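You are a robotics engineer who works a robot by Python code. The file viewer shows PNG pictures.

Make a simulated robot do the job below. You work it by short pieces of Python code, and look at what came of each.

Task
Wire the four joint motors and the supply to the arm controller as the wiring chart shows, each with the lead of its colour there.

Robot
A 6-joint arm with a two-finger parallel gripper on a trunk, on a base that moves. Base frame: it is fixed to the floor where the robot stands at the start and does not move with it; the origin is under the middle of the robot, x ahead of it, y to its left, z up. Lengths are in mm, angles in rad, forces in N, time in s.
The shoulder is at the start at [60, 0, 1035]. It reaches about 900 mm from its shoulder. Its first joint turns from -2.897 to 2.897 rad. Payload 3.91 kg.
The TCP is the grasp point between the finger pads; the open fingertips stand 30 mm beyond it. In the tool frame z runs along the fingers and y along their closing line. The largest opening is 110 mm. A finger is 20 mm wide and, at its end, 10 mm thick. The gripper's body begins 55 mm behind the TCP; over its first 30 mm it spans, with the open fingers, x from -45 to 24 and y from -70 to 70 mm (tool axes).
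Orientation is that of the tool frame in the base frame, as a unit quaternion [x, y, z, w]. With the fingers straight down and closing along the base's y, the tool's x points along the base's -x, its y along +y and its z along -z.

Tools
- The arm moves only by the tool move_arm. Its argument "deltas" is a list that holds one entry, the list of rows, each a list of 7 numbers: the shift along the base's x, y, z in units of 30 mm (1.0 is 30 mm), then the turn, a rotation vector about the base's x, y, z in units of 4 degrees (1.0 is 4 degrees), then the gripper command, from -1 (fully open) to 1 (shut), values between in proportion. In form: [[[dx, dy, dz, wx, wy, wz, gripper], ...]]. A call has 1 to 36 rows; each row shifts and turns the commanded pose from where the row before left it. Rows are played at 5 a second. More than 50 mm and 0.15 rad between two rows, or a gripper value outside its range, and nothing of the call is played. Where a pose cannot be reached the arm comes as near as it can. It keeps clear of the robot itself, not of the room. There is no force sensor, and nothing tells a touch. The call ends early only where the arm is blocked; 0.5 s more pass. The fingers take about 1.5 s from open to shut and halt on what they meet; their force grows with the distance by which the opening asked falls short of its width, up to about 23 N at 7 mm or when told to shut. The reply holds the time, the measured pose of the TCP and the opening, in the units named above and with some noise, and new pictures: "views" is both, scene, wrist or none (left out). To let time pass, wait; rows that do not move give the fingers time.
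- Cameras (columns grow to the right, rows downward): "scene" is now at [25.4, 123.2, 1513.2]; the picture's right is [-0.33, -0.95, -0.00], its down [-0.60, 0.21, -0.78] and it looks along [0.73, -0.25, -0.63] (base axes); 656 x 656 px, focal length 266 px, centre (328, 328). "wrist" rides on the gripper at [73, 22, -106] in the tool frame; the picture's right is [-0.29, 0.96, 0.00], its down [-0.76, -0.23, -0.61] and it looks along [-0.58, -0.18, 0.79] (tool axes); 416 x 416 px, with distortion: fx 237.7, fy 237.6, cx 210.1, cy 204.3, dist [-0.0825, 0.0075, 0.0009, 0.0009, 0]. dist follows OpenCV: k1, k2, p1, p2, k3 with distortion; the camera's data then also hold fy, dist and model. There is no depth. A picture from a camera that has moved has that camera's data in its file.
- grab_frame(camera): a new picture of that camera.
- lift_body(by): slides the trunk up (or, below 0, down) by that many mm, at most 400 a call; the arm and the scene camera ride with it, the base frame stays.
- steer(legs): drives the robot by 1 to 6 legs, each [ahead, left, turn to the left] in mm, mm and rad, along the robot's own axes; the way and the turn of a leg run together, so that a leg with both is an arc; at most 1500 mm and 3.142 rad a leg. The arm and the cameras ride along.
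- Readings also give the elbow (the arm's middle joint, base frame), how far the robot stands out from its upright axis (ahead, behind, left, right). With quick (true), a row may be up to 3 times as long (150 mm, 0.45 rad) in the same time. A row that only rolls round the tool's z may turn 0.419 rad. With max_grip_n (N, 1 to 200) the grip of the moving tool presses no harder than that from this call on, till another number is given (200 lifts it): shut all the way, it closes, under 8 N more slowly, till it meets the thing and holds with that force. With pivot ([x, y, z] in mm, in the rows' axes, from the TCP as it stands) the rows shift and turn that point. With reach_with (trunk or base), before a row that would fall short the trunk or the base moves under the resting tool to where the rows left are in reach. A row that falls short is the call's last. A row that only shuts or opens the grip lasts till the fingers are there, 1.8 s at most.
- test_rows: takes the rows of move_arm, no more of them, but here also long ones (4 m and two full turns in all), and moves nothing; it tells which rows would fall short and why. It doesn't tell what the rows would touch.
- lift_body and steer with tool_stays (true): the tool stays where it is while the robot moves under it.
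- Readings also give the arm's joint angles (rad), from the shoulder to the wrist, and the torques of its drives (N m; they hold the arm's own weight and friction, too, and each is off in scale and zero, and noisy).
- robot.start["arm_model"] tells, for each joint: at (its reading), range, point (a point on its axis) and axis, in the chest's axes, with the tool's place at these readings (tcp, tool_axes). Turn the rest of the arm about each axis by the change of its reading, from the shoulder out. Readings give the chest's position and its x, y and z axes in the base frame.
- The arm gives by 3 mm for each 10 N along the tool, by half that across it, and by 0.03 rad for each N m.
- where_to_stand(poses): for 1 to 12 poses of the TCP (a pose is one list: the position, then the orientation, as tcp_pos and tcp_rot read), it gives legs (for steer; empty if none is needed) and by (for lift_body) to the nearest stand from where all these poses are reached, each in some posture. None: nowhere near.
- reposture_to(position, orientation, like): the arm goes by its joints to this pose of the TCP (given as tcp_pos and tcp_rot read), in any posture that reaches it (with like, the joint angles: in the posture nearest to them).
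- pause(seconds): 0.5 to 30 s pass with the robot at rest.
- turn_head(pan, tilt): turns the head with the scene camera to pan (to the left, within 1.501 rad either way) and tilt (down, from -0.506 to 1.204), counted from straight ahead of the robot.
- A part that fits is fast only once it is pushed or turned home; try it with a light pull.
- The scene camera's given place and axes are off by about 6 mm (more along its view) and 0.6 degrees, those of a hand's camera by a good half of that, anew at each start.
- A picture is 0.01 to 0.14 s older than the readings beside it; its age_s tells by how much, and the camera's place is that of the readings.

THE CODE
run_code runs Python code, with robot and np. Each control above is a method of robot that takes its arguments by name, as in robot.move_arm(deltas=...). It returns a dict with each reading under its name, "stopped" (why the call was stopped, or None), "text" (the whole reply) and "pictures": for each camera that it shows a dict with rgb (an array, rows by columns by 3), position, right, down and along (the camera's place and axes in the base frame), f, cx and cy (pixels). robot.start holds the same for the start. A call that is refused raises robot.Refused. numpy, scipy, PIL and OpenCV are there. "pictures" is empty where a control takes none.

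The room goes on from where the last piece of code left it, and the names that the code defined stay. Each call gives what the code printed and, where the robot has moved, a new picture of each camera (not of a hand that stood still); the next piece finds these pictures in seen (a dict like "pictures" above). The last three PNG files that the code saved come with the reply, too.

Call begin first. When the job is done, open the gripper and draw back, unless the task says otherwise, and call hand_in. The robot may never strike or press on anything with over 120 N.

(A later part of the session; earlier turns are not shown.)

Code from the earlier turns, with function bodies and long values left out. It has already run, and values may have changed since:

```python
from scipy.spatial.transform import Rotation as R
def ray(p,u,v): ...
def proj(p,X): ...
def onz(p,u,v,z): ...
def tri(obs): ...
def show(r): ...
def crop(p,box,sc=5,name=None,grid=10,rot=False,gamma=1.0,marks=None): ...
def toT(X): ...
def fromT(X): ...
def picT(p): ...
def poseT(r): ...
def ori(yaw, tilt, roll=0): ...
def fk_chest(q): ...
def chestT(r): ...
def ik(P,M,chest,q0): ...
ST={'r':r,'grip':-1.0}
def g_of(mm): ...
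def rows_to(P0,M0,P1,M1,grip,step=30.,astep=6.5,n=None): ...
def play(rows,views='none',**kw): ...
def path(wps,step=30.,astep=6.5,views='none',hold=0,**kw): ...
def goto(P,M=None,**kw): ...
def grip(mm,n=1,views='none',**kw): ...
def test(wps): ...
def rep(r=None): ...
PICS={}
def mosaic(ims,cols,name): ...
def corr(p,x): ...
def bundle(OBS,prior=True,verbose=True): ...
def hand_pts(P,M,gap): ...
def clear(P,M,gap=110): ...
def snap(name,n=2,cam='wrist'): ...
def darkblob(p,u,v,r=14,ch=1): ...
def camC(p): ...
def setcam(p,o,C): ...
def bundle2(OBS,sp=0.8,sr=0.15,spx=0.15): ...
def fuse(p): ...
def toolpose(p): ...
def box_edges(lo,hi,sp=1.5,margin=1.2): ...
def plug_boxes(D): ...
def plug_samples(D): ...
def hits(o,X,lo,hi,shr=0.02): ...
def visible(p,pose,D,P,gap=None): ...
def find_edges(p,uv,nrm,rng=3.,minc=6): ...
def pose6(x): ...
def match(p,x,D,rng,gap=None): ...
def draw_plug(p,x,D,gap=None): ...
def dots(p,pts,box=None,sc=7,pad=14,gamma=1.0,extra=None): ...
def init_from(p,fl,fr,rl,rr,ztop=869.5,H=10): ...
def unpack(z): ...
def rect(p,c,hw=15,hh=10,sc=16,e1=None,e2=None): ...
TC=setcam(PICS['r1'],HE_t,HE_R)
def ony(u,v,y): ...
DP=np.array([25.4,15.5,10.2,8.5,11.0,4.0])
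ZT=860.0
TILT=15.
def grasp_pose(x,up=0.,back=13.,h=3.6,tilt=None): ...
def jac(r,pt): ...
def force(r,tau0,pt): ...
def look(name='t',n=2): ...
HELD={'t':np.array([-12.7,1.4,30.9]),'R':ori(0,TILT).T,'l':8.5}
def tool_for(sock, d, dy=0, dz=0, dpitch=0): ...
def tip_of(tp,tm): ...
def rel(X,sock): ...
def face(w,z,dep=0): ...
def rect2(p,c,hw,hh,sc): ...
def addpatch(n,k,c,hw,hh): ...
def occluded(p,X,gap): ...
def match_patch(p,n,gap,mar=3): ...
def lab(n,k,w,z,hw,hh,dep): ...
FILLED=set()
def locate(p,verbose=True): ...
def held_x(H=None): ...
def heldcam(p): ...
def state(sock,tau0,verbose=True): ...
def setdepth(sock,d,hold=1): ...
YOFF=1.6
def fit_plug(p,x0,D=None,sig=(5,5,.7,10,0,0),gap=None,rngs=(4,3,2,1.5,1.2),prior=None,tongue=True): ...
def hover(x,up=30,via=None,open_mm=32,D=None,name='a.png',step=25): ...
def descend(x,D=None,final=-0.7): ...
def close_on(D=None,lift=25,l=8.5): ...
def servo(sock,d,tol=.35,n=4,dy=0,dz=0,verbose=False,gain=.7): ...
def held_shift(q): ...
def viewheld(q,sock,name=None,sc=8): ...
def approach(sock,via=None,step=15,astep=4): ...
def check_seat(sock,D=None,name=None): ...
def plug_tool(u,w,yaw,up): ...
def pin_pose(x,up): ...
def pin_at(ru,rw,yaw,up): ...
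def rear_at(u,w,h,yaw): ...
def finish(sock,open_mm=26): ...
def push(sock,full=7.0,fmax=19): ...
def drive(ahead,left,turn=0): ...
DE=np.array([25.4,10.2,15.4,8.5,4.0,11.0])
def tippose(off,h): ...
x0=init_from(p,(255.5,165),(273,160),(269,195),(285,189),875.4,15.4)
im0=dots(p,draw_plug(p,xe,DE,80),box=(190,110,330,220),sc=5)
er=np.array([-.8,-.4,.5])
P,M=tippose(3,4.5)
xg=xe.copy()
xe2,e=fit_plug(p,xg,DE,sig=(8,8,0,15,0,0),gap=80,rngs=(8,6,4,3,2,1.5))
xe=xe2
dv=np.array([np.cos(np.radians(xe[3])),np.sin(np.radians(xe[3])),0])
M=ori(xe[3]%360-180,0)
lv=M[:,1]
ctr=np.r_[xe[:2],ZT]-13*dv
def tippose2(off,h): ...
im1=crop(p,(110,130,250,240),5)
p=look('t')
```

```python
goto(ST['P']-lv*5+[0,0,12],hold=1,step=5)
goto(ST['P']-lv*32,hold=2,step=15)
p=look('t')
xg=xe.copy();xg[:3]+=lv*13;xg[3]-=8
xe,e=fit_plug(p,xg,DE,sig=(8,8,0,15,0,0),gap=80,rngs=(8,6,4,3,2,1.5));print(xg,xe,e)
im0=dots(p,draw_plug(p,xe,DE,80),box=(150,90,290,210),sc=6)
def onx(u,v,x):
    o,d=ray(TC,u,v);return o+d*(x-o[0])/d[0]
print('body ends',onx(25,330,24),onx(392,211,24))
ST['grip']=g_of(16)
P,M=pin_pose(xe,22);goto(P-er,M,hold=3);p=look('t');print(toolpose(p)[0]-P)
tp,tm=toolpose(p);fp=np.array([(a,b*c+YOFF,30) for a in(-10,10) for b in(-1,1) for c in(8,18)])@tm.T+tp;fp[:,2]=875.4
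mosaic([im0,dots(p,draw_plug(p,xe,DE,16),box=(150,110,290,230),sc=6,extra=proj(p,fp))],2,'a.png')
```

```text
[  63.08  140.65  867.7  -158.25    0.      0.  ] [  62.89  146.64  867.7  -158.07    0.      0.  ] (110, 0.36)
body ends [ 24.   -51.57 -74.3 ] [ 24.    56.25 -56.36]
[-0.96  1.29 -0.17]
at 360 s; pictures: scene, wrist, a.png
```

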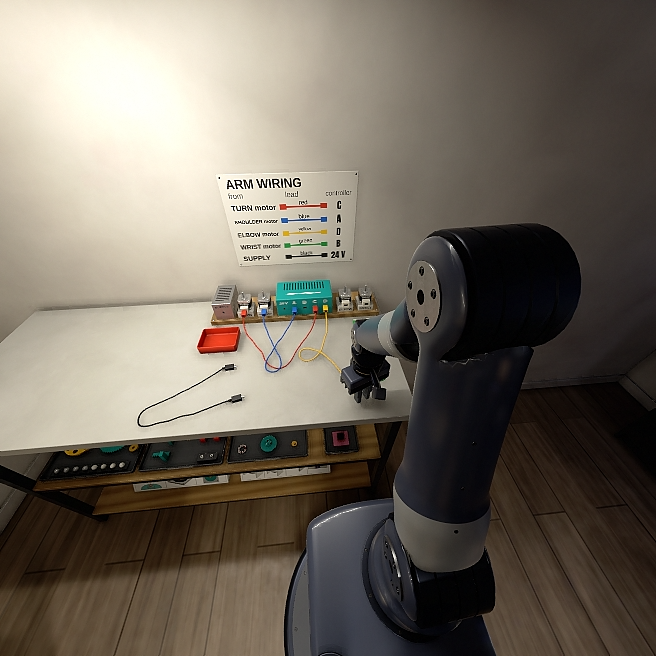

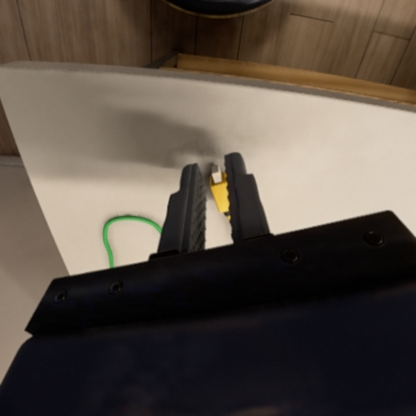

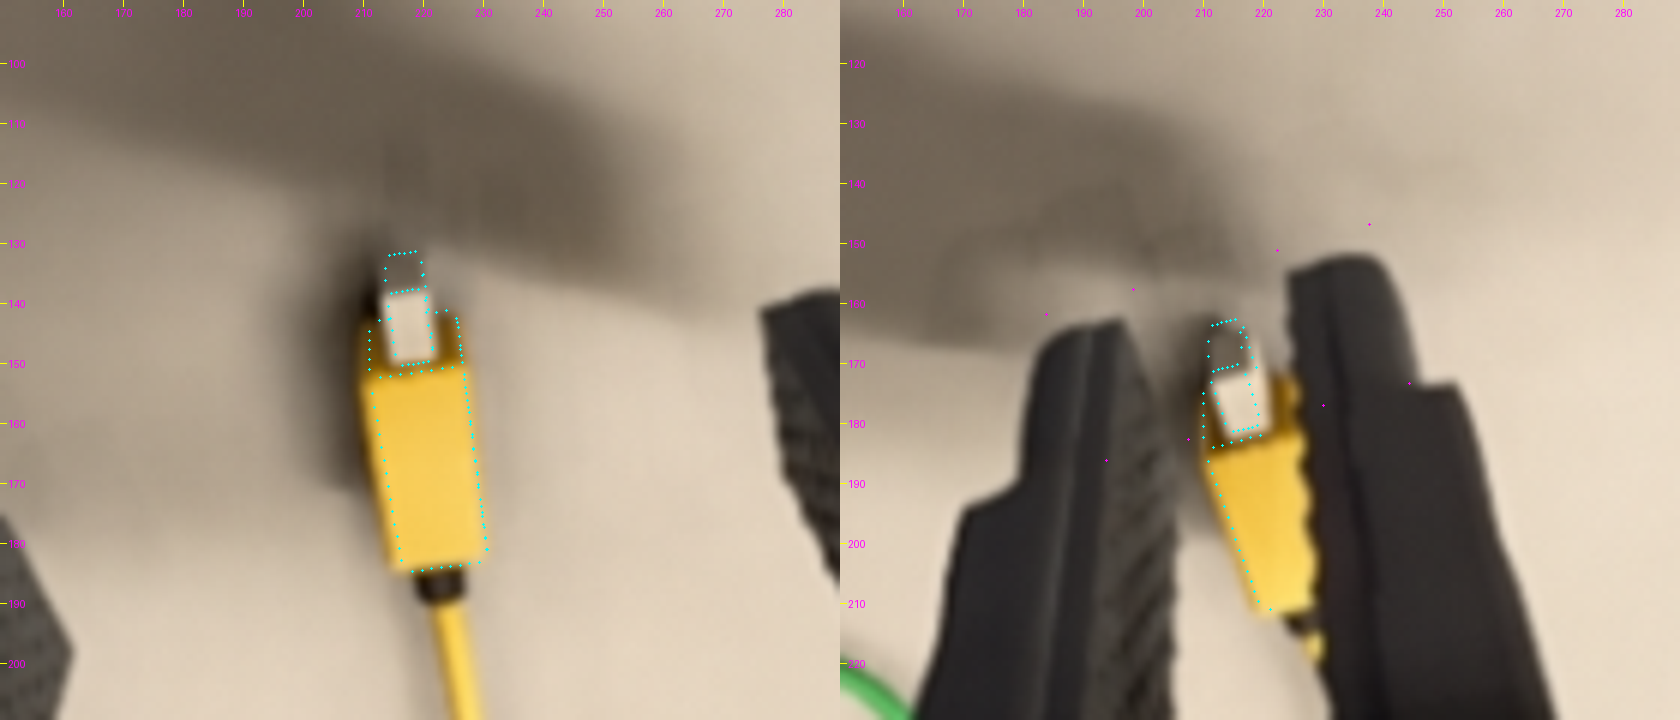

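```python
P,M=pin_pose(xe,14);goto(P-er,M,hold=1,step=4)
P,M=pin_pose(xe,8.3);goto(P-er,M,hold=2,step=3);p=look('t');print(toolpose(p)[0]-P)
grip(0,n=2,max_grip_n=15);rep()
Rp0=R.from_euler('z',xe[3],degrees=True).as_matrix();Pg,Mg=P.copy(),M.copy()
def lean_pose(u,w,yaw,rho,h):
    Rp=R.from_euler('ZX',[yaw,rho],degrees=True).as_matrix()
    low=min((Rp@np.array([0,a*5.3,b*7.6]))[2] for a in(-1,1) for b in(-1,1))
    o=np.array([u,w,ZT+h-low]);dR=Rp@Rp0.T
    return o+dR@(Pg-xe[:3])-er,dR@Mg
for rho in(48,-48):
    P,M=lean_pose(85,150,-150,rho,1);X=hand_pts(P+er,M,4.5)
    print(rho,ik(P,M,chestT(ST['r']),ST['r']['joint angles']),'tip',X[:8,2].min()-ZT,X[8:40,2].min()-ZT,'body',X[80:,2].min()-ZT,test([lean_pose(85,150,-150,0,10),(P,M)]))
```

```text
[-1.2   0.04 -1.37]
t 363.5 P [ 50.81 140.19 897.3 ] err [-2.8  -1.07 -0.5 ] rot err deg [-0.05  0.1  -0.01] gap 4.3 
  q [-0.045, 0.475, 0.0, 1.93, 0.0, 0.737, -0.335] tau [-0.17, -14.3, 0.04, -2.8, 0.09, 0.23, -0.03] trunk [-475.0, 115.0]
48 (array([-0.55,  0.66,  0.  ,  2.  , -1.16,  0.94,  0.97]), np.float64(2.020868625872557e-13)) tip 13.286646125260745 2.511046155838585 body 16.47053402502206 every row is in reach
-48 (array([ 0.28,  0.89,  0.  ,  1.49,  0.54,  1.46, -1.07]), np.float64(1.6051450421950188e-13)) tip 0.13298271431096964 10.90858268373313 body 14.092470583494446 every row is in reach
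at 364 s; pictures: scene, wrist
```

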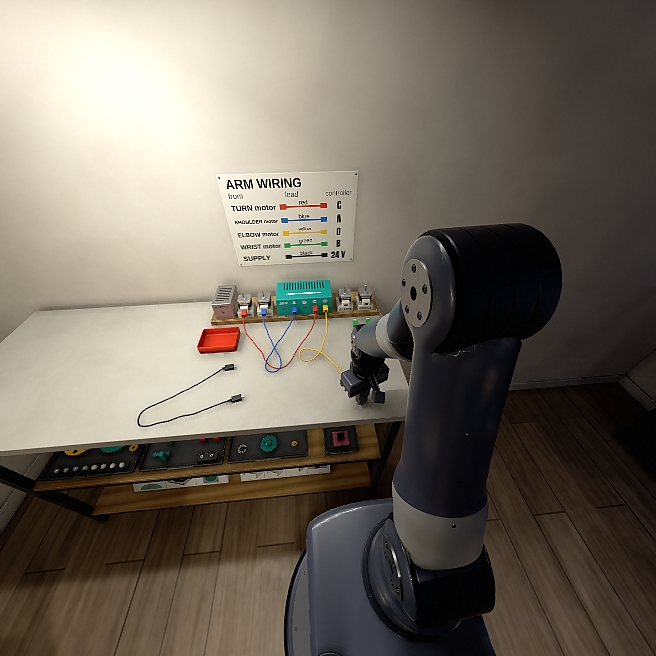

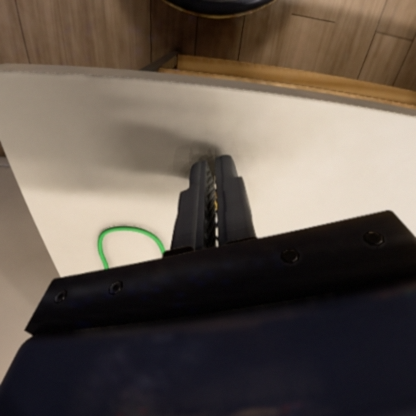

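```python
wps=[lean_pose(*xe[:2],xe[3],0,8),lean_pose(85,150,-150,0,10)]+[lean_pose(85,150,-150,a,10) for a in(17,34,50)]+[lean_pose(85,150,-150,50,4)]
path(wps,step=6,astep=3,hold=3);rep();tau0=np.array(ST['r']['joint torques']);ez=toolpose(look('t',1))[0][2]-(ST['P']+er)[2];print('ez',ez)
P,M=lean_pose(85,150,-150,50,1.3-np.clip(ez,-1,1)*.7);r=goto(P,M,step=2,hold=2);print(force(r,tau0,P+30*M[:,2]))
r=grip(8,n=2,max_grip_n=200);print(r['finger_gap'],force(r,tau0,P+30*M[:,2]))
dvn=np.array([np.cos(np.radians(-150)),np.sin(np.radians(-150)),0])
goto(P-M[:,2]*9+[0,0,-3.5],step=1.5,hold=1);goto(ST['P']+dvn*12-M[:,2]*15,step=8,hold=1)
ST['grip']=g_of(60)
path([(np.array([85,170,950.]),ori(30,0)),(np.array([95,155,930.]),ori(30,0))],hold=3)
p=look('t');crop(p,(130,60,300,210),5,'a.png',grid=10)
```

```text
t 369.3 P [ 62.31 163.93 893.8 ] err [-2.33 -0.13  0.46] rot err deg [ 0.04  0.04 -0.21] gap 4.3 
  q [-0.56, 0.668, 0.0, 2.009, -1.178, 0.974, 0.998] tau [0.54, -16.28, 0.07, -1.56, -0.28, 0.92, 0.02] trunk [-475.0, 115.0]
ez 0.30265069732877237
[-1.28  1.63  2.12]
8.3 [-1.57  1.77  0.71]
at 376 s; pictures: scene, wrist, a.png
```

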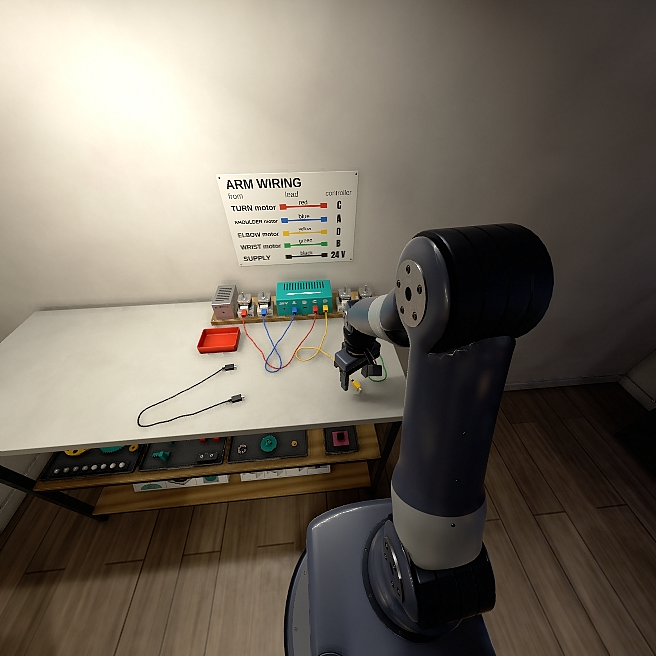

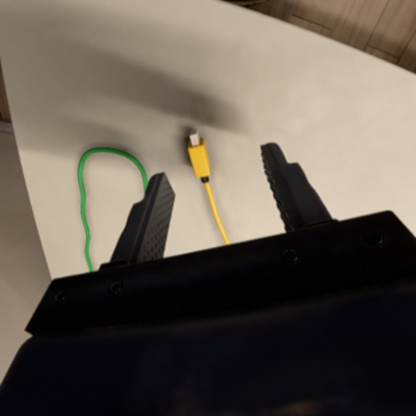

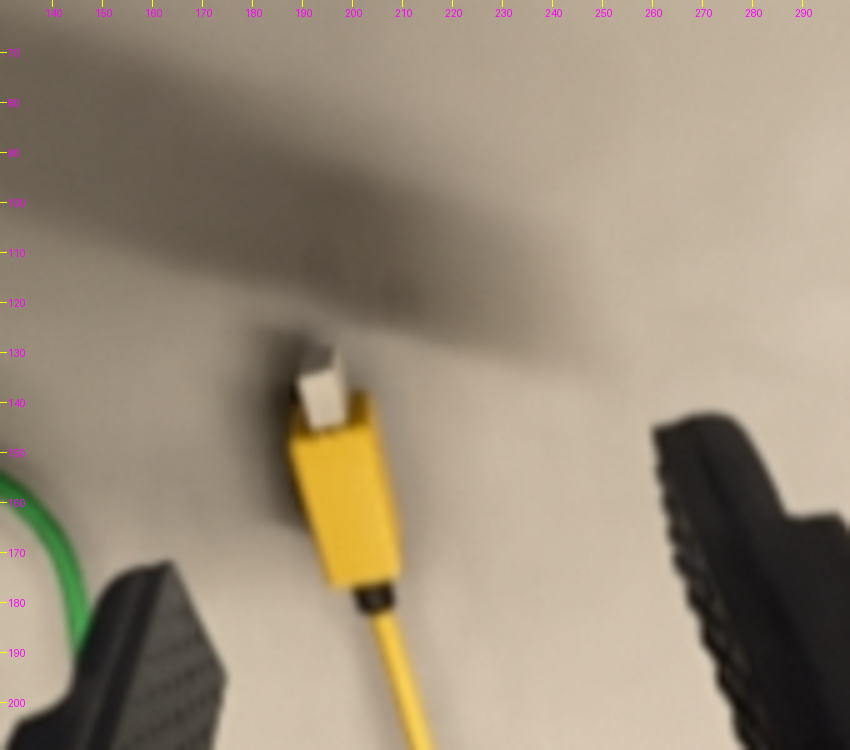

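```python
p=PICS['t']
x0=init_from(p,(187,149),(203,146),(196,177.5),(209.5,175),875.4,15.4)
xe,e=fit_plug(p,x0,DE,sig=(5,5,0,10,0,0),gap=60);print(xe,e)
def take_tongue():
    global Rp0,Pg,Mg,er
    ST['grip']=g_of(16)
    P,M=pin_pose(xe,22);goto(P-er,M,hold=3);p=look('t');e1=toolpose(p)[0]-P
    P,M=pin_pose(xe,14);goto(P-er,M,hold=1,step=4);p=look('t');e2=toolpose(p)[0]-P;er=er+(e1+e2)/2*.7
    P,M=pin_pose(xe,8.3);goto(P-er,M,hold=2,step=3);p=look('t');print(er,toolpose(p)[0]-P)
    grip(0,n=2,max_grip_n=15);rep()
    Rp0=R.from_euler('z',xe[3],degrees=True).as_matrix();Pg,Mg=P.copy(),M.copy()
take_tongue()
U,W_,Y_=90,170,-155
wps=[lean_pose(*xe[:2],xe[3],0,8),lean_pose(U,W_,Y_,0,10)]+[lean_pose(U,W_,Y_,a,10) for a in(-17,-34,-50)]+[lean_pose(U,W_,Y_,-50,4)]
print(test(wps))
path(wps,step=6,astep=3,hold=3);rep();tau0=np.array(ST['r']['joint torques']);ez=toolpose(look('t',1))[0][2]-(ST['P']+er)[2];print('ez',ez)
P,M=lean_pose(U,W_,Y_,-50,1.3-np.clip(ez,-1,1)*.7);r=goto(P,M,step=2,hold=2);print(force(r,tau0,P+30*M[:,2]))
ims=[crop(look('t',1),(160,120,270,230),5)]
r=grip(8,n=2,max_grip_n=200);print(r['finger_gap'],force(r,tau0,P+30*M[:,2]));ims.append(crop(look('t',1),(160,120,270,230),5))
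dvn=np.array([np.cos(np.radians(Y_)),np.sin(np.radians(Y_)),0])
goto(P-M[:,2]*9+[0,0,-3.5],step=1.5,hold=1);ims.append(crop(look('t',1),(160,120,270,230),5))
goto(ST['P']+dvn*12-M[:,2]*15,step=8,hold=1)
ST['grip']=g_of(60)
path([(np.array([U,W_-15,950.]),ori(25,0)),(np.array([U+10,W_+5,930.]),ori(25,0))],hold=3)
p=look('t');mosaic(ims,3,'b.png');crop(p,(130,60,300,210),5,'a.png',grid=10)
```

```text
[  88.71  140.11  867.7  -154.26    0.      0.  ] (96, 0.27)
[-1.58 -0.5   1.05] [-0.58  0.44 -0.84]
t 379.7 P [ 78.58 134.29 899.3 ] err [-2.04  0.11  2.05] rot err deg [ 0.09  0.31 -0.14] gap 4.2 
  q [-0.021, 0.525, 0.0, 1.841, 0.002, 0.778, -0.429] tau [-0.04, -15.53, 0.05, -3.6, 0.1, -0.07, 0.0] trunk [-475.0, 115.0]
every row is in reach
t 385.8 P [ 89.67 143.66 890.4 ] err [-1.83  0.2   0.06] rot err deg [0.01 0.2  0.32] gap 4.2 
  q [0.269, 0.874, 0.0, 1.525, 0.627, 1.435, -1.026] tau [0.21, -23.21, 0.17, -2.62, 0.38, 1.03, 0.03] trunk [-475.0, 115.0]
ez -0.80551180151258
[ 0.96 -0.39 -2.  ]
7.3 [ 1.81 -0.52 -7.62]
at 392 s; pictures: scene, wrist, b.png, a.png
```

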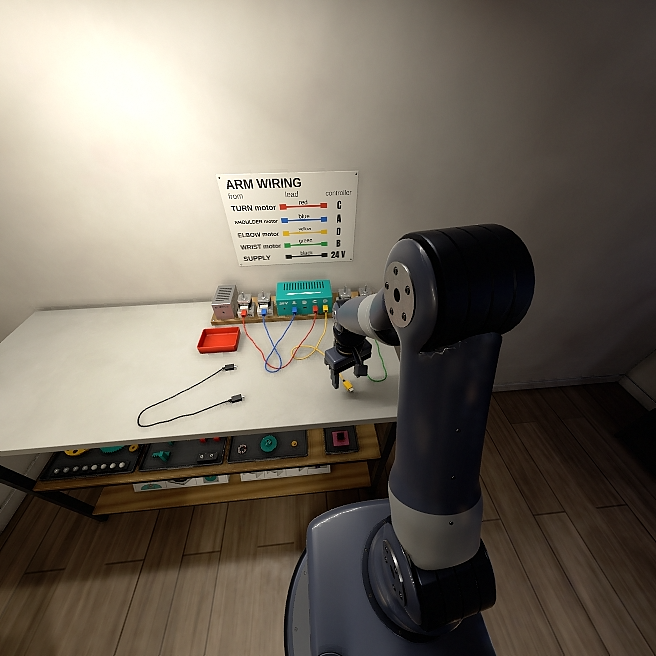

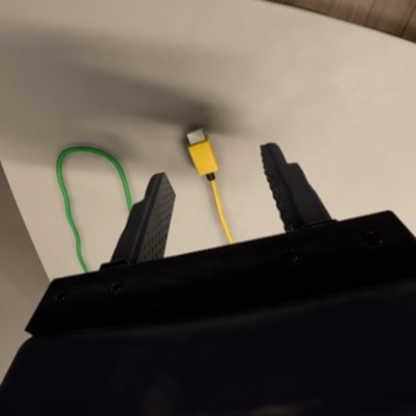

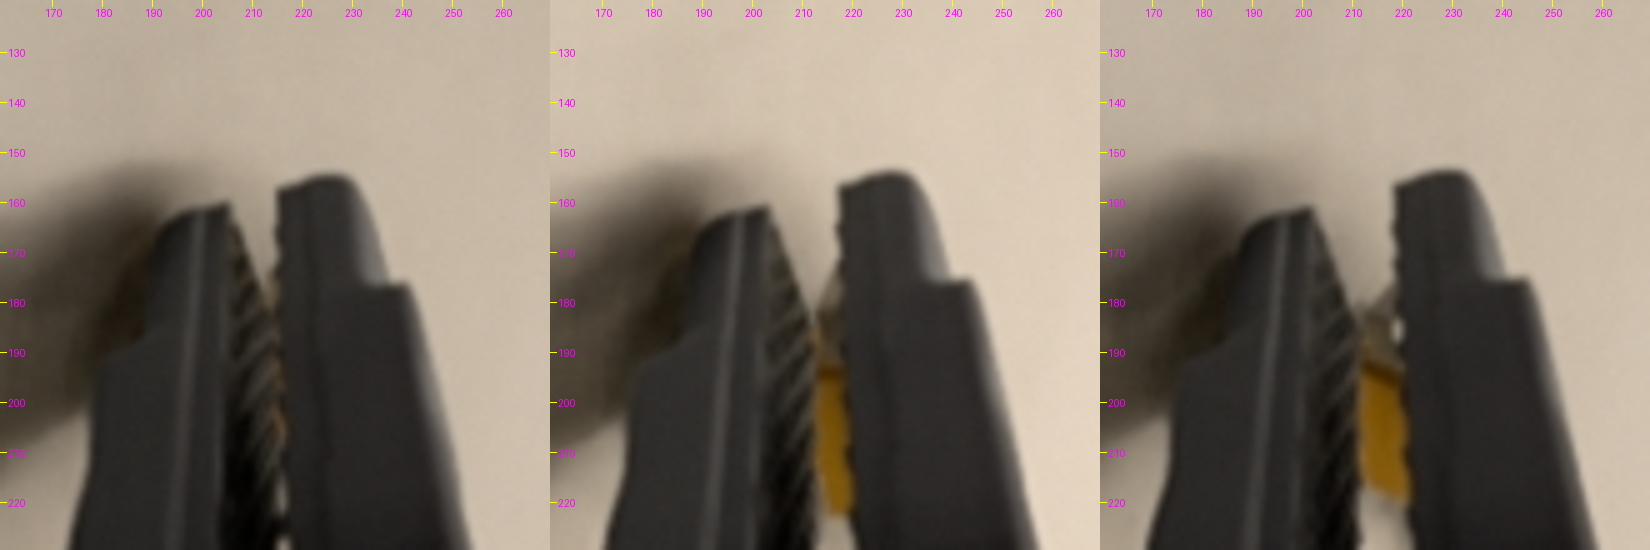

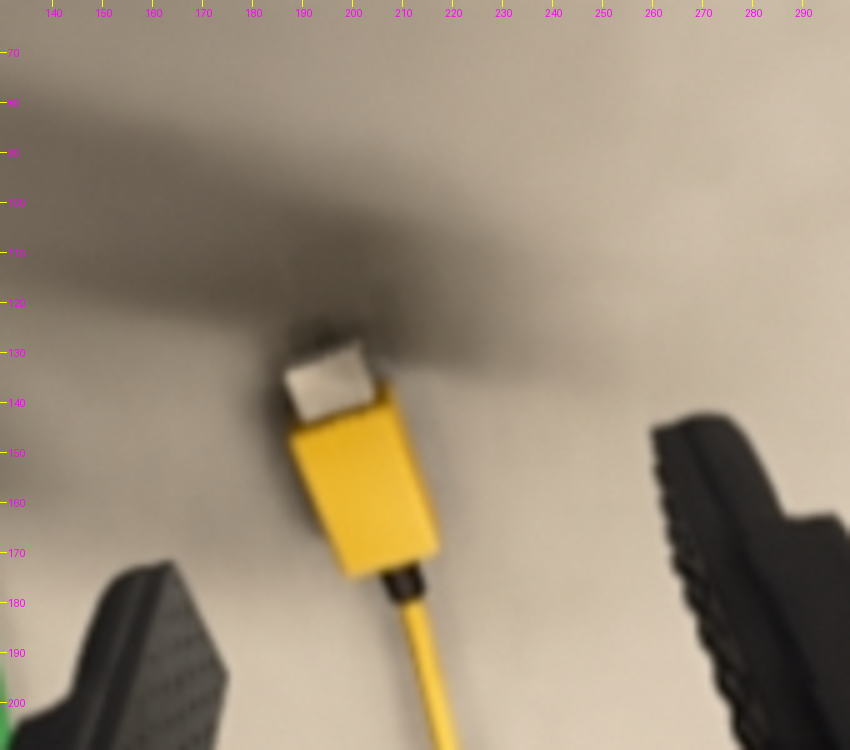

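```python
p=PICS['t']
x0=init_from(p,(187,147),(208,140.5),(199,175),(217.5,170),870.2,10.2)
XY2,e=fit_plug(p,x0,sig=(5,5,0,10,0,0),gap=60);print(XY2,e)
ST['P']=ST['P']+np.array([-1.3,0,0.3])   # bookkeeping: mean offset of the aim since the last drive
P,M=grasp_pose(XY2,up=30);print(ik(P,M,chestT(ST['r']),[0,.6,0,1.5,0,1.2,2.6]))
XY2n=hover(XY2,via=[((105,175,950),ori(-65,10))],name='b.png')
x=descend(XY2n);close_on(lift=20)
```

```text
[  92.95  164.02  865.1  -153.96    0.      0.  ] (103, 0.29)
(array([-0.16,  0.66,  0.  ,  1.53, -0.08,  1.2 ,  2.88]), np.float64(2.1065482713995677e-11))
t 398.4 P [109.92 174.61 920.  ] err [-0.98  0.04 -2.58] rot err deg [-0.01 -0.19 -0.01] gap 31.9 
  q [-0.162, 0.658, 0.0, 1.539, -0.084, 1.192, 2.889] tau [-0.01, -20.78, -0.06, -3.94, -0.04, 0.33, -0.01] trunk [-475.0, 115.0]
plug [  95.16  163.67  865.1  -155.14    0.      0.  ] (89, 0.24)
 up 12 plug [  95.21  163.9  -155.41] (82, 0.22) tool err [-1.47  2.62  0.18]
 up 6 plug [  95.81  163.29 -155.28] (81, 0.24) tool err [-1.21  2.12 -0.36]
 up 2.5 plug [  95.65  162.89 -154.52] (80, 0.2) tool err [-1.09  1.43 -0.25]
 at grasp: plug in tool [-13.19   1.83  32.23] yaw diff -1.1533605227661496 F [-0.36 -0.02 -0.28] z err 0.4682846792638884
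gap 15.1
held [-12.59   1.61  31.84] (34, 0.21)
after lift [ 1.07 -0.08  0.    0.    0.    0.  ] (35, 0.29)
at 404 s; pictures: scene, wrist, b.png, a.png
```

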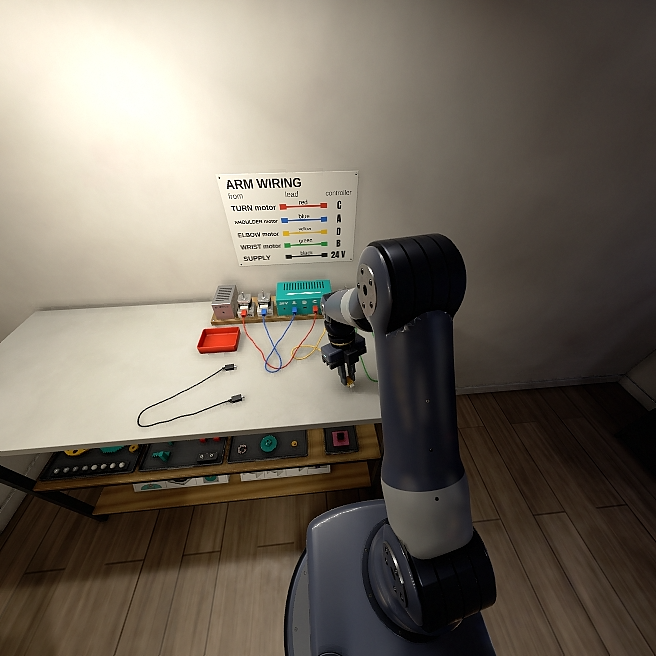

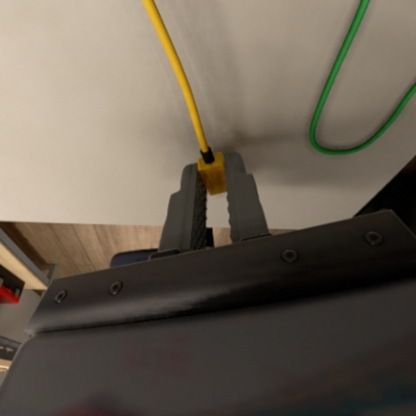

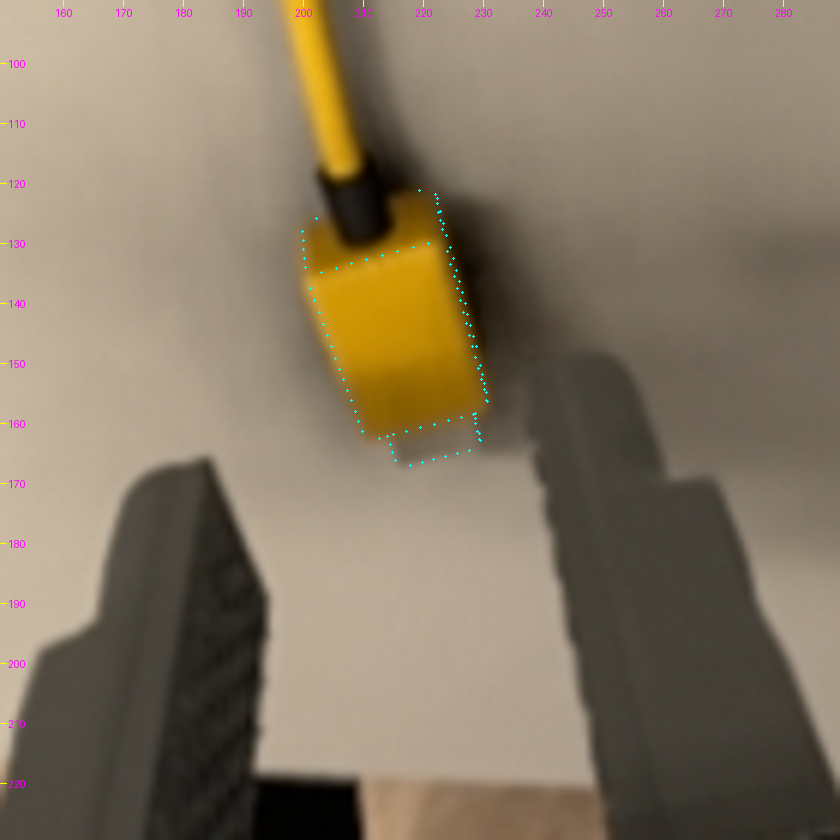

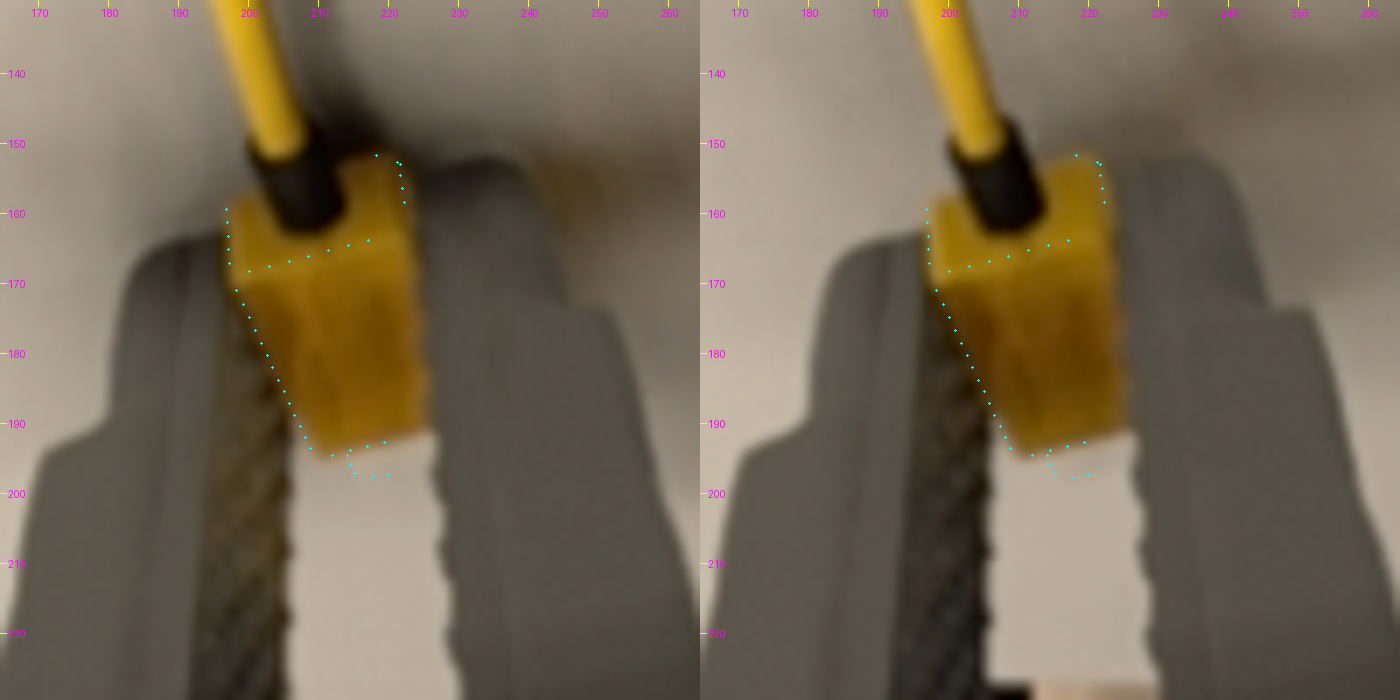

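```python
wps=[rear_at(120,160,70,-140),rear_at(140,120,100,-100),rear_at(200,100,115,-55),rear_at(270,110,110,-20),rear_at(330,127,85,0)]
print(test(wps))
path(wps,step=12,astep=4,hold=2);rep()
```

```text
every row is in reach
t 413.9 P [343.16 127.68 974.3 ] err [-1.43  2.29 -3.2 ] rot err deg [0.01 0.   0.01] gap 15.1 
  q [-0.002, 0.885, 0.0, 0.942, 0.0, 1.052, 0.003] tau [0.3, -27.22, -0.02, -6.18, 0.09, -0.31, 0.04] trunk [-475.0, 115.0]
at 414 s; pictures: scene, wrist
```

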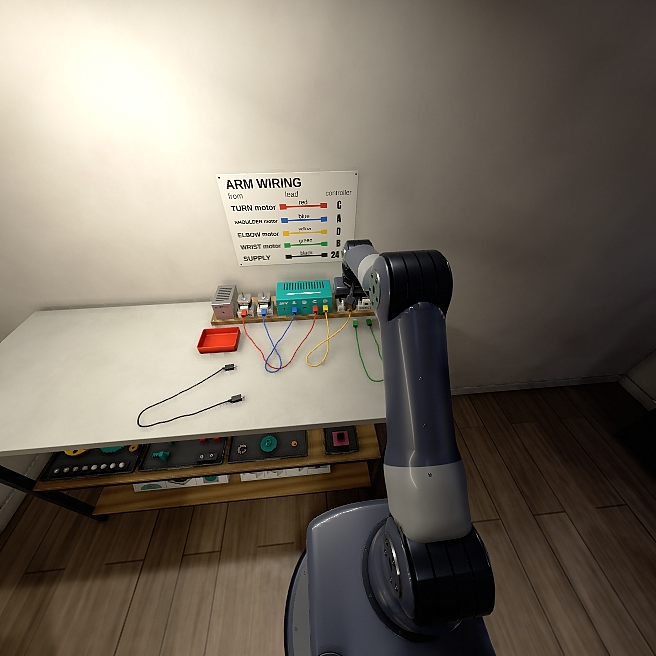

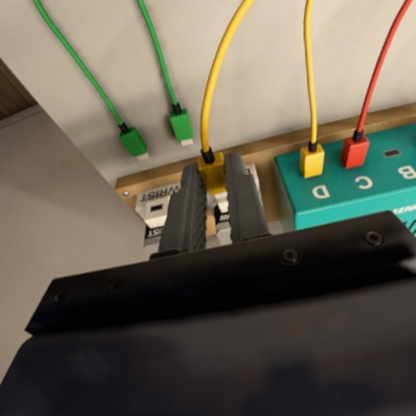

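```python
q=approach('EL')
ok=push('EL')
```

```text
clear [('mR', 27.5), ('board', 34.8)]
t 415.2 P [362.16 129.05 937.  ] err [-0.6   0.95 -1.43] rot err deg [-0.1   0.06 -0.12] gap 15.1 
  q [-0.007, 0.983, 0.0, 0.88, -0.007, 1.018, 0.026] tau [0.3, -29.2, -0.06, -5.89, 0.02, -0.25, 0.03] trunk [-475.0, 115.0]
  loc ['mWR2'] dx [-0.25  0.1  -0.08] [-0.   -0.01 -0.  ] res 0.02
 servo e [-13.44   0.66  -0.93] rot [-0.06 -0.04 -0.02]
  loc ['WR', 'mWR2'] dx [-0.71  0.38 -0.19] [-0.01 -0.02 -0.  ] res 0.01
 servo e [-1.52 -0.17 -0.05] rot [-0.02  0.06 -0.06]
 servo e [-6.02 -0.17 -0.05] rot [-0.02  0.06 -0.06]
 servo e [ 0.35  0.37 -0.35] rot [-0.05 -0.    0.  ]
 servo e [ 0.32  0.37 -0.21] rot [-0.05 -0.01  0.  ]
 servo e [ 0.18 -0.2  -0.2 ] rot [-0.05 -0.    0.  ]
shift in hand 0.88
 cmd [ 0.29 -0.86  1.07] tip [-0.77 -0.32  0.5 ] F [ 1.94 -0.34 -3.36] rot [-0.01 -0.09  0.  ] gap 15.1
 cmd [ 1.79 -0.86  1.07] tip [ 0.08 -0.32  0.54] F [ 1.89  0.49 -3.12] rot [ 0.01 -0.02 -0.01] gap 15.1
 cmd [ 3.29 -0.86  1.07] tip [ 1.03 -0.32  0.56] F [ 4.11  0.88 -3.58] rot [-0.04  0.11 -0.05] gap 15.1
 cmd [ 4.79 -0.86  1.07] tip [ 1.26 -0.36  0.56] F [ 5.93 -0.45 -3.81] rot [0.03 0.19 0.08] gap 15.1
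 cmd [ 6.29 -0.86  1.07] tip [ 1.64 -0.21  0.57] F [ 9.4   0.13 -4.45] rot [-0.03  0.37 -0.04] gap 15.1
 cmd [ 7.79 -0.86  1.07] tip [2.76 0.05 0.56] F [10.5   0.09 -5.07] rot [-0.02  0.38 -0.03] gap 15.1
 cmd [ 9.29 -0.86  1.07] tip [3.14 0.03 0.53] F [11.35 -0.75 -5.24] rot [0.   0.42 0.01] gap 15.1
 cmd [10.79 -0.86  1.07] tip [ 5.44 -0.    0.52] F [12.61 -1.46 -5.67] rot [0.05 0.57 0.07] gap 15.1
 cmd [12.29 -0.86  1.07] tip [ 6.93 -0.03  0.53] F [12.11 -1.4  -4.76] rot [0.09 0.56 0.12] gap 15.1
 cmd [13.79 -0.86  1.07] tip [ 7.77 -0.01  0.48] F [16.5  -1.23 -5.93] rot [0.06 0.69 0.07] gap 15.1
 cmd [15.29 -0.86  1.07] tip [ 7.79 -0.01  0.48] F [19.63  0.03 -6.13] rot [ 0.01  0.88 -0.04] gap 15.1
shift in hand 0.88 ok True
at 424 s; pictures: scene, wrist, a.png
```

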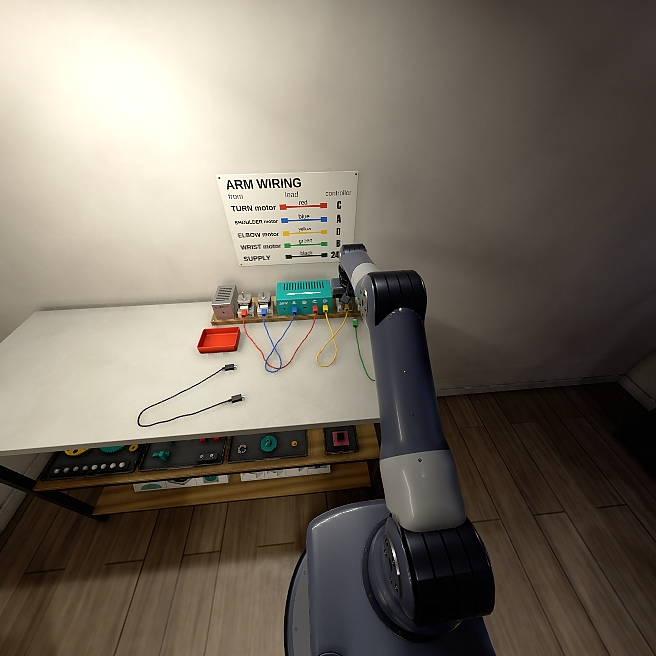

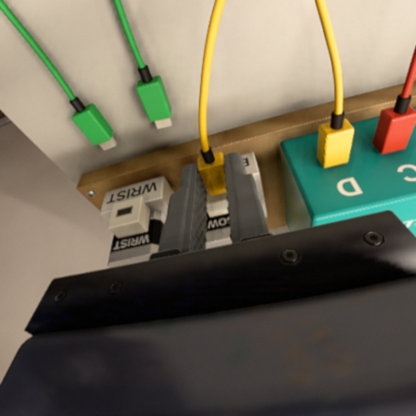

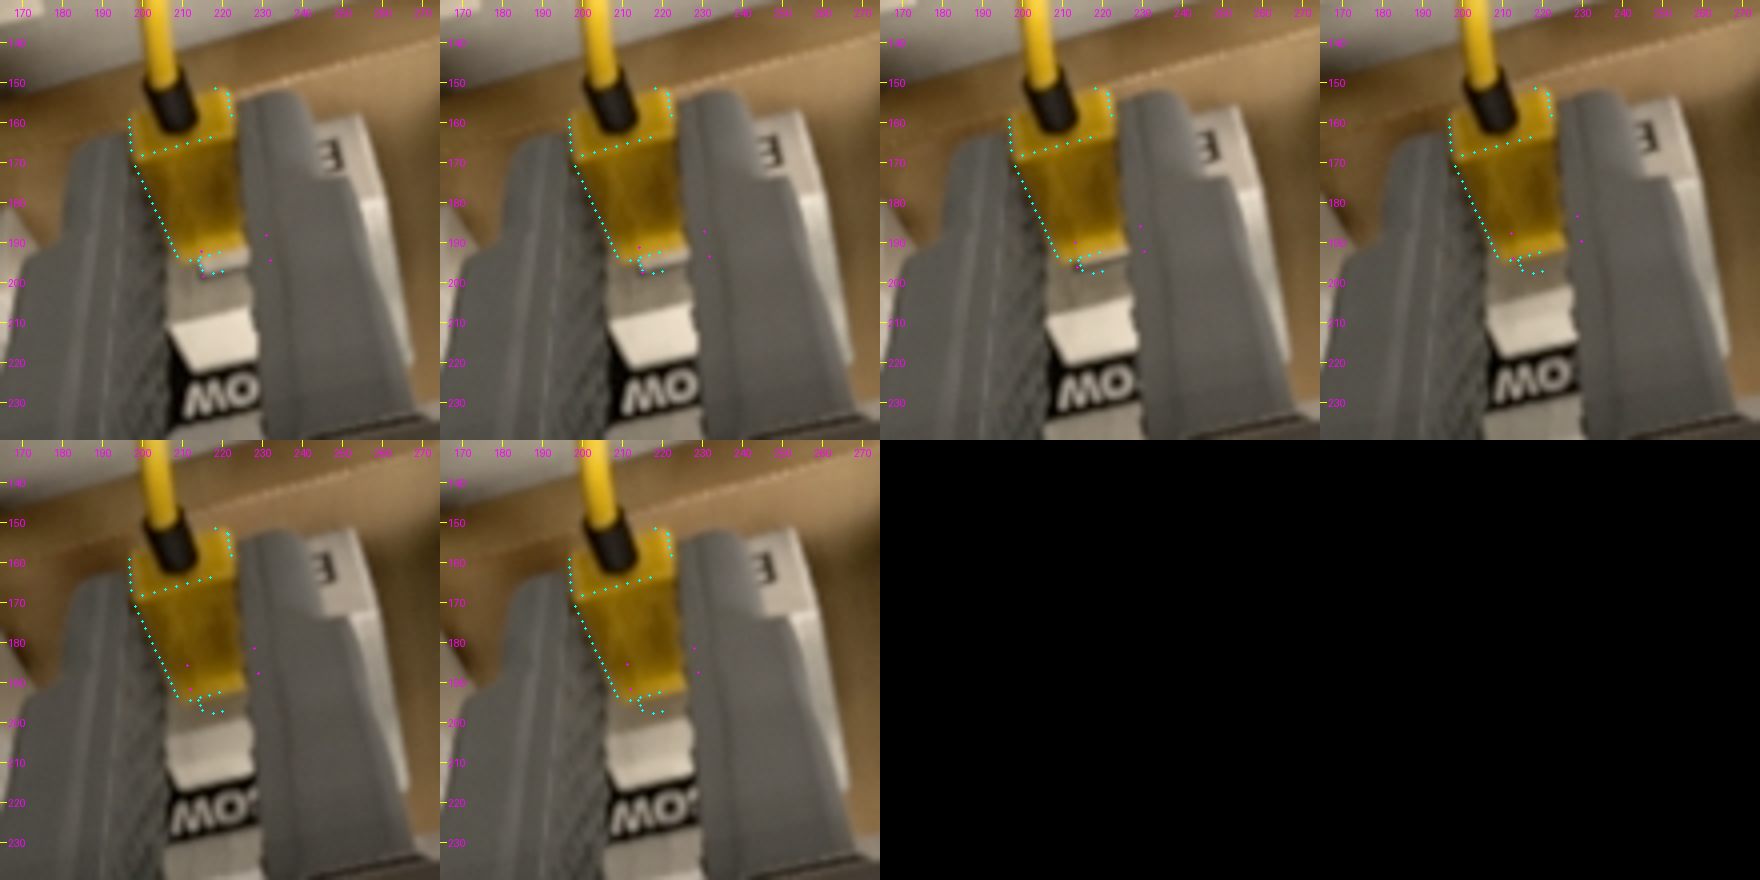

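```python
finish('EL')
ST['grip']=g_of(70)
goto((335,70,965),ori(0,TILT),hold=3);rep()
p=look('gr')
XG1,e1=fit_plug(p,np.r_[374.3,99.3,ZT+5.1,0.3,0,0],sig=(8,8,0,15,0,0),gap=70,rngs=(8,6,4,3,2,1.5));XG2,e2=fit_plug(p,np.r_[374.7,50.9,ZT+5.1,0.5,0,0],sig=(8,8,0,15,0,0),gap=70,rngs=(8,6,4,3,2,1.5));print(XG1,e1,XG2,e2)
dots(p,np.r_[draw_plug(p,XG1,DP,70),draw_plug(p,XG2,DP,70)],box=(140,60,340,220),sc=6).save('b.png')
```

```text
cmd [ 8.67 -0.86  1.07] tip [ 7.76 -0.02  0.56] F [-1.53  1.   -2.52] rot [-0.06 -0.22 -0.05] gap 15.1
 cmd [ 6.17 -0.86  1.07] tip [ 7.73 -0.02  0.6 ] F [-10.01   0.14   0.29] rot [-0.05 -0.62 -0.01] gap 15.1
 cmd [12.97 -0.86  1.07] tip [7.79 0.   0.49] F [ 9.63 -0.93 -4.73] rot [-0.04  0.41  0.02] gap 15.1
 cmd [ 8.87 -0.86  1.07] tip [ 7.76 -0.01  0.55] F [-1.32  0.99 -2.82] rot [-0.09 -0.23 -0.1 ] gap 15.1
  loc ['lC', 'lD', 'mWR2'] dx [0.01 0.68 0.16] [-0.02 -0.   -0.01] res 0.07
EL housing front rel. to face [-0.16  0.2   0.  ] [-0.18  0.    0.  ] (34, 0.13)
t 431.2 P [330.98  69.25 963.9 ] err [-4.02 -0.75 -1.1 ] rot err deg [ 0.16 -0.07 -0.08] gap 69.9 
  q [0.099, 0.874, 0.0, 0.998, 0.035, 1.007, -0.112] tau [-0.17, -26.38, -0.13, -6.08, 0.01, -0.22, 0.04] trunk [-475.0, 115.0]
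[372.44 100.84 865.1   -5.76   0.     0.  ] (93, 0.25) [373.89  51.31 865.1    0.42   0.     0.  ] (82, 0.24)
at 431 s; pictures: scene, wrist, a.png, b.png
```

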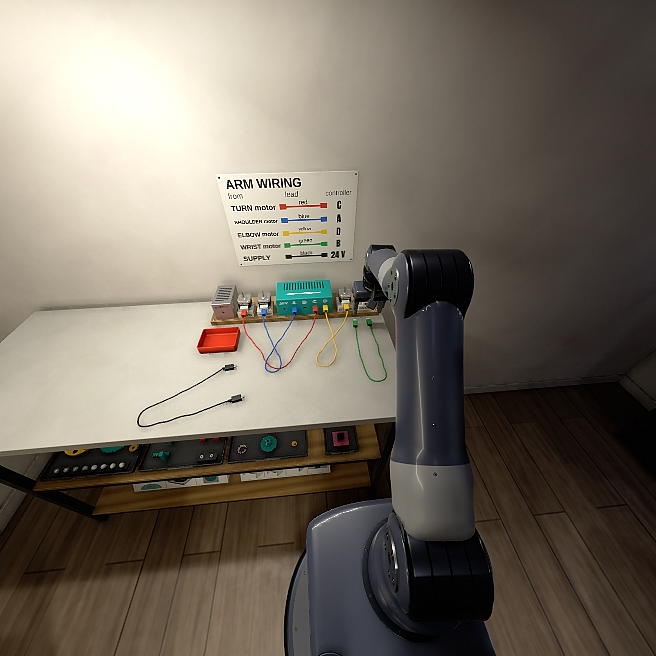

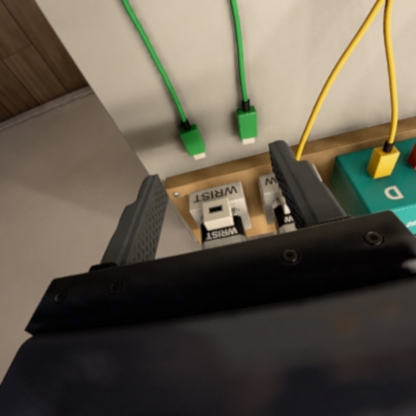

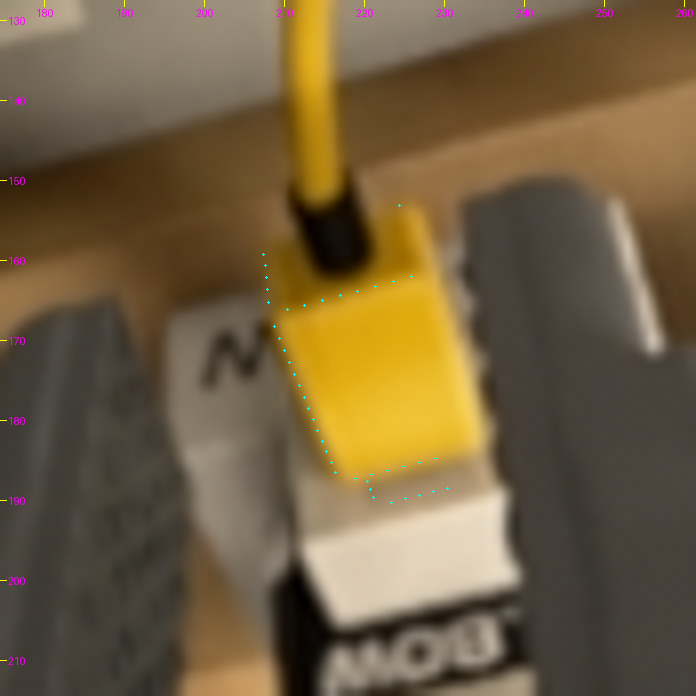

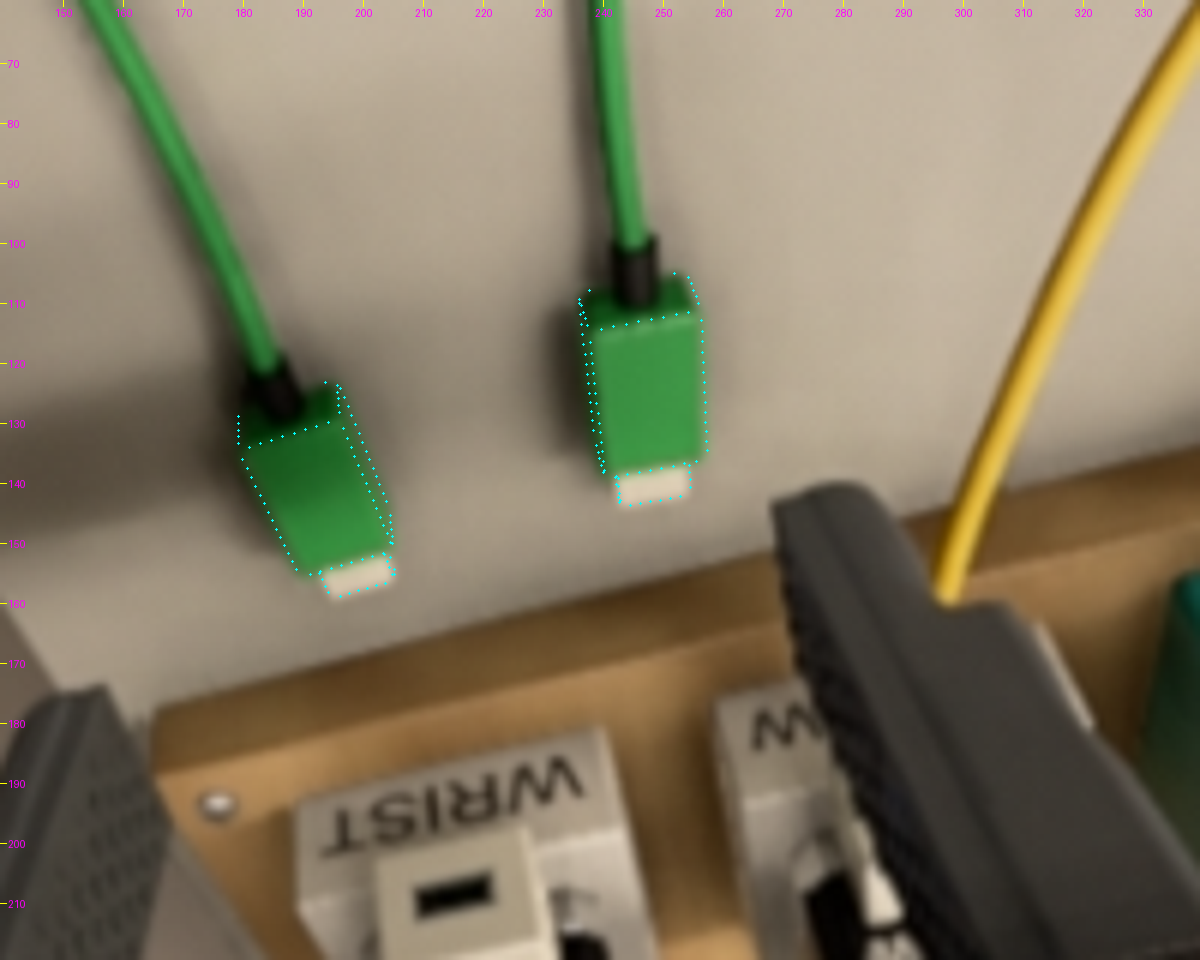

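```python
ST['P']=ST['P']+np.array([-2.2,0.3,-1.0])  # bookkeeping
def finish(sock,open_mm=26):
    d0=ST['depth']+ST.get('off',0)
    for d in(d0-.2,d0-2.2,d0+4.2,d0):
        setdepth(sock,d);q,e,Fv=state(sock,ST['tau0'])
    grip(open_mm,n=2);FILLED.add(sock)
    goto(ST['P']+[-4,0,18],step=9);goto(ST['P']+[-22,0,12],hold=2,step=12)
    check_seat(sock,HELD.get('D'),name='a.png')
grip(23,n=2)
XG1n=hover(XG1,open_mm=23,step=12)
```

```text
t 434.1 P [350.96 101.65 923.6 ] err [-0.66  0.32  1.02] rot err deg [ 0.04 -0.09  0.22] gap 22.6 
  q [0.031, 0.972, 0.0, 0.948, -0.019, 0.958, 0.075] tau [0.4, -28.97, 0.04, -5.39, 0.08, -0.33, -0.04] trunk [-475.0, 115.0]
plug [372.78  99.92 865.1   -6.78   0.     0.  ] (85, 0.25)
at 434 s; pictures: scene, wrist, a.png
```

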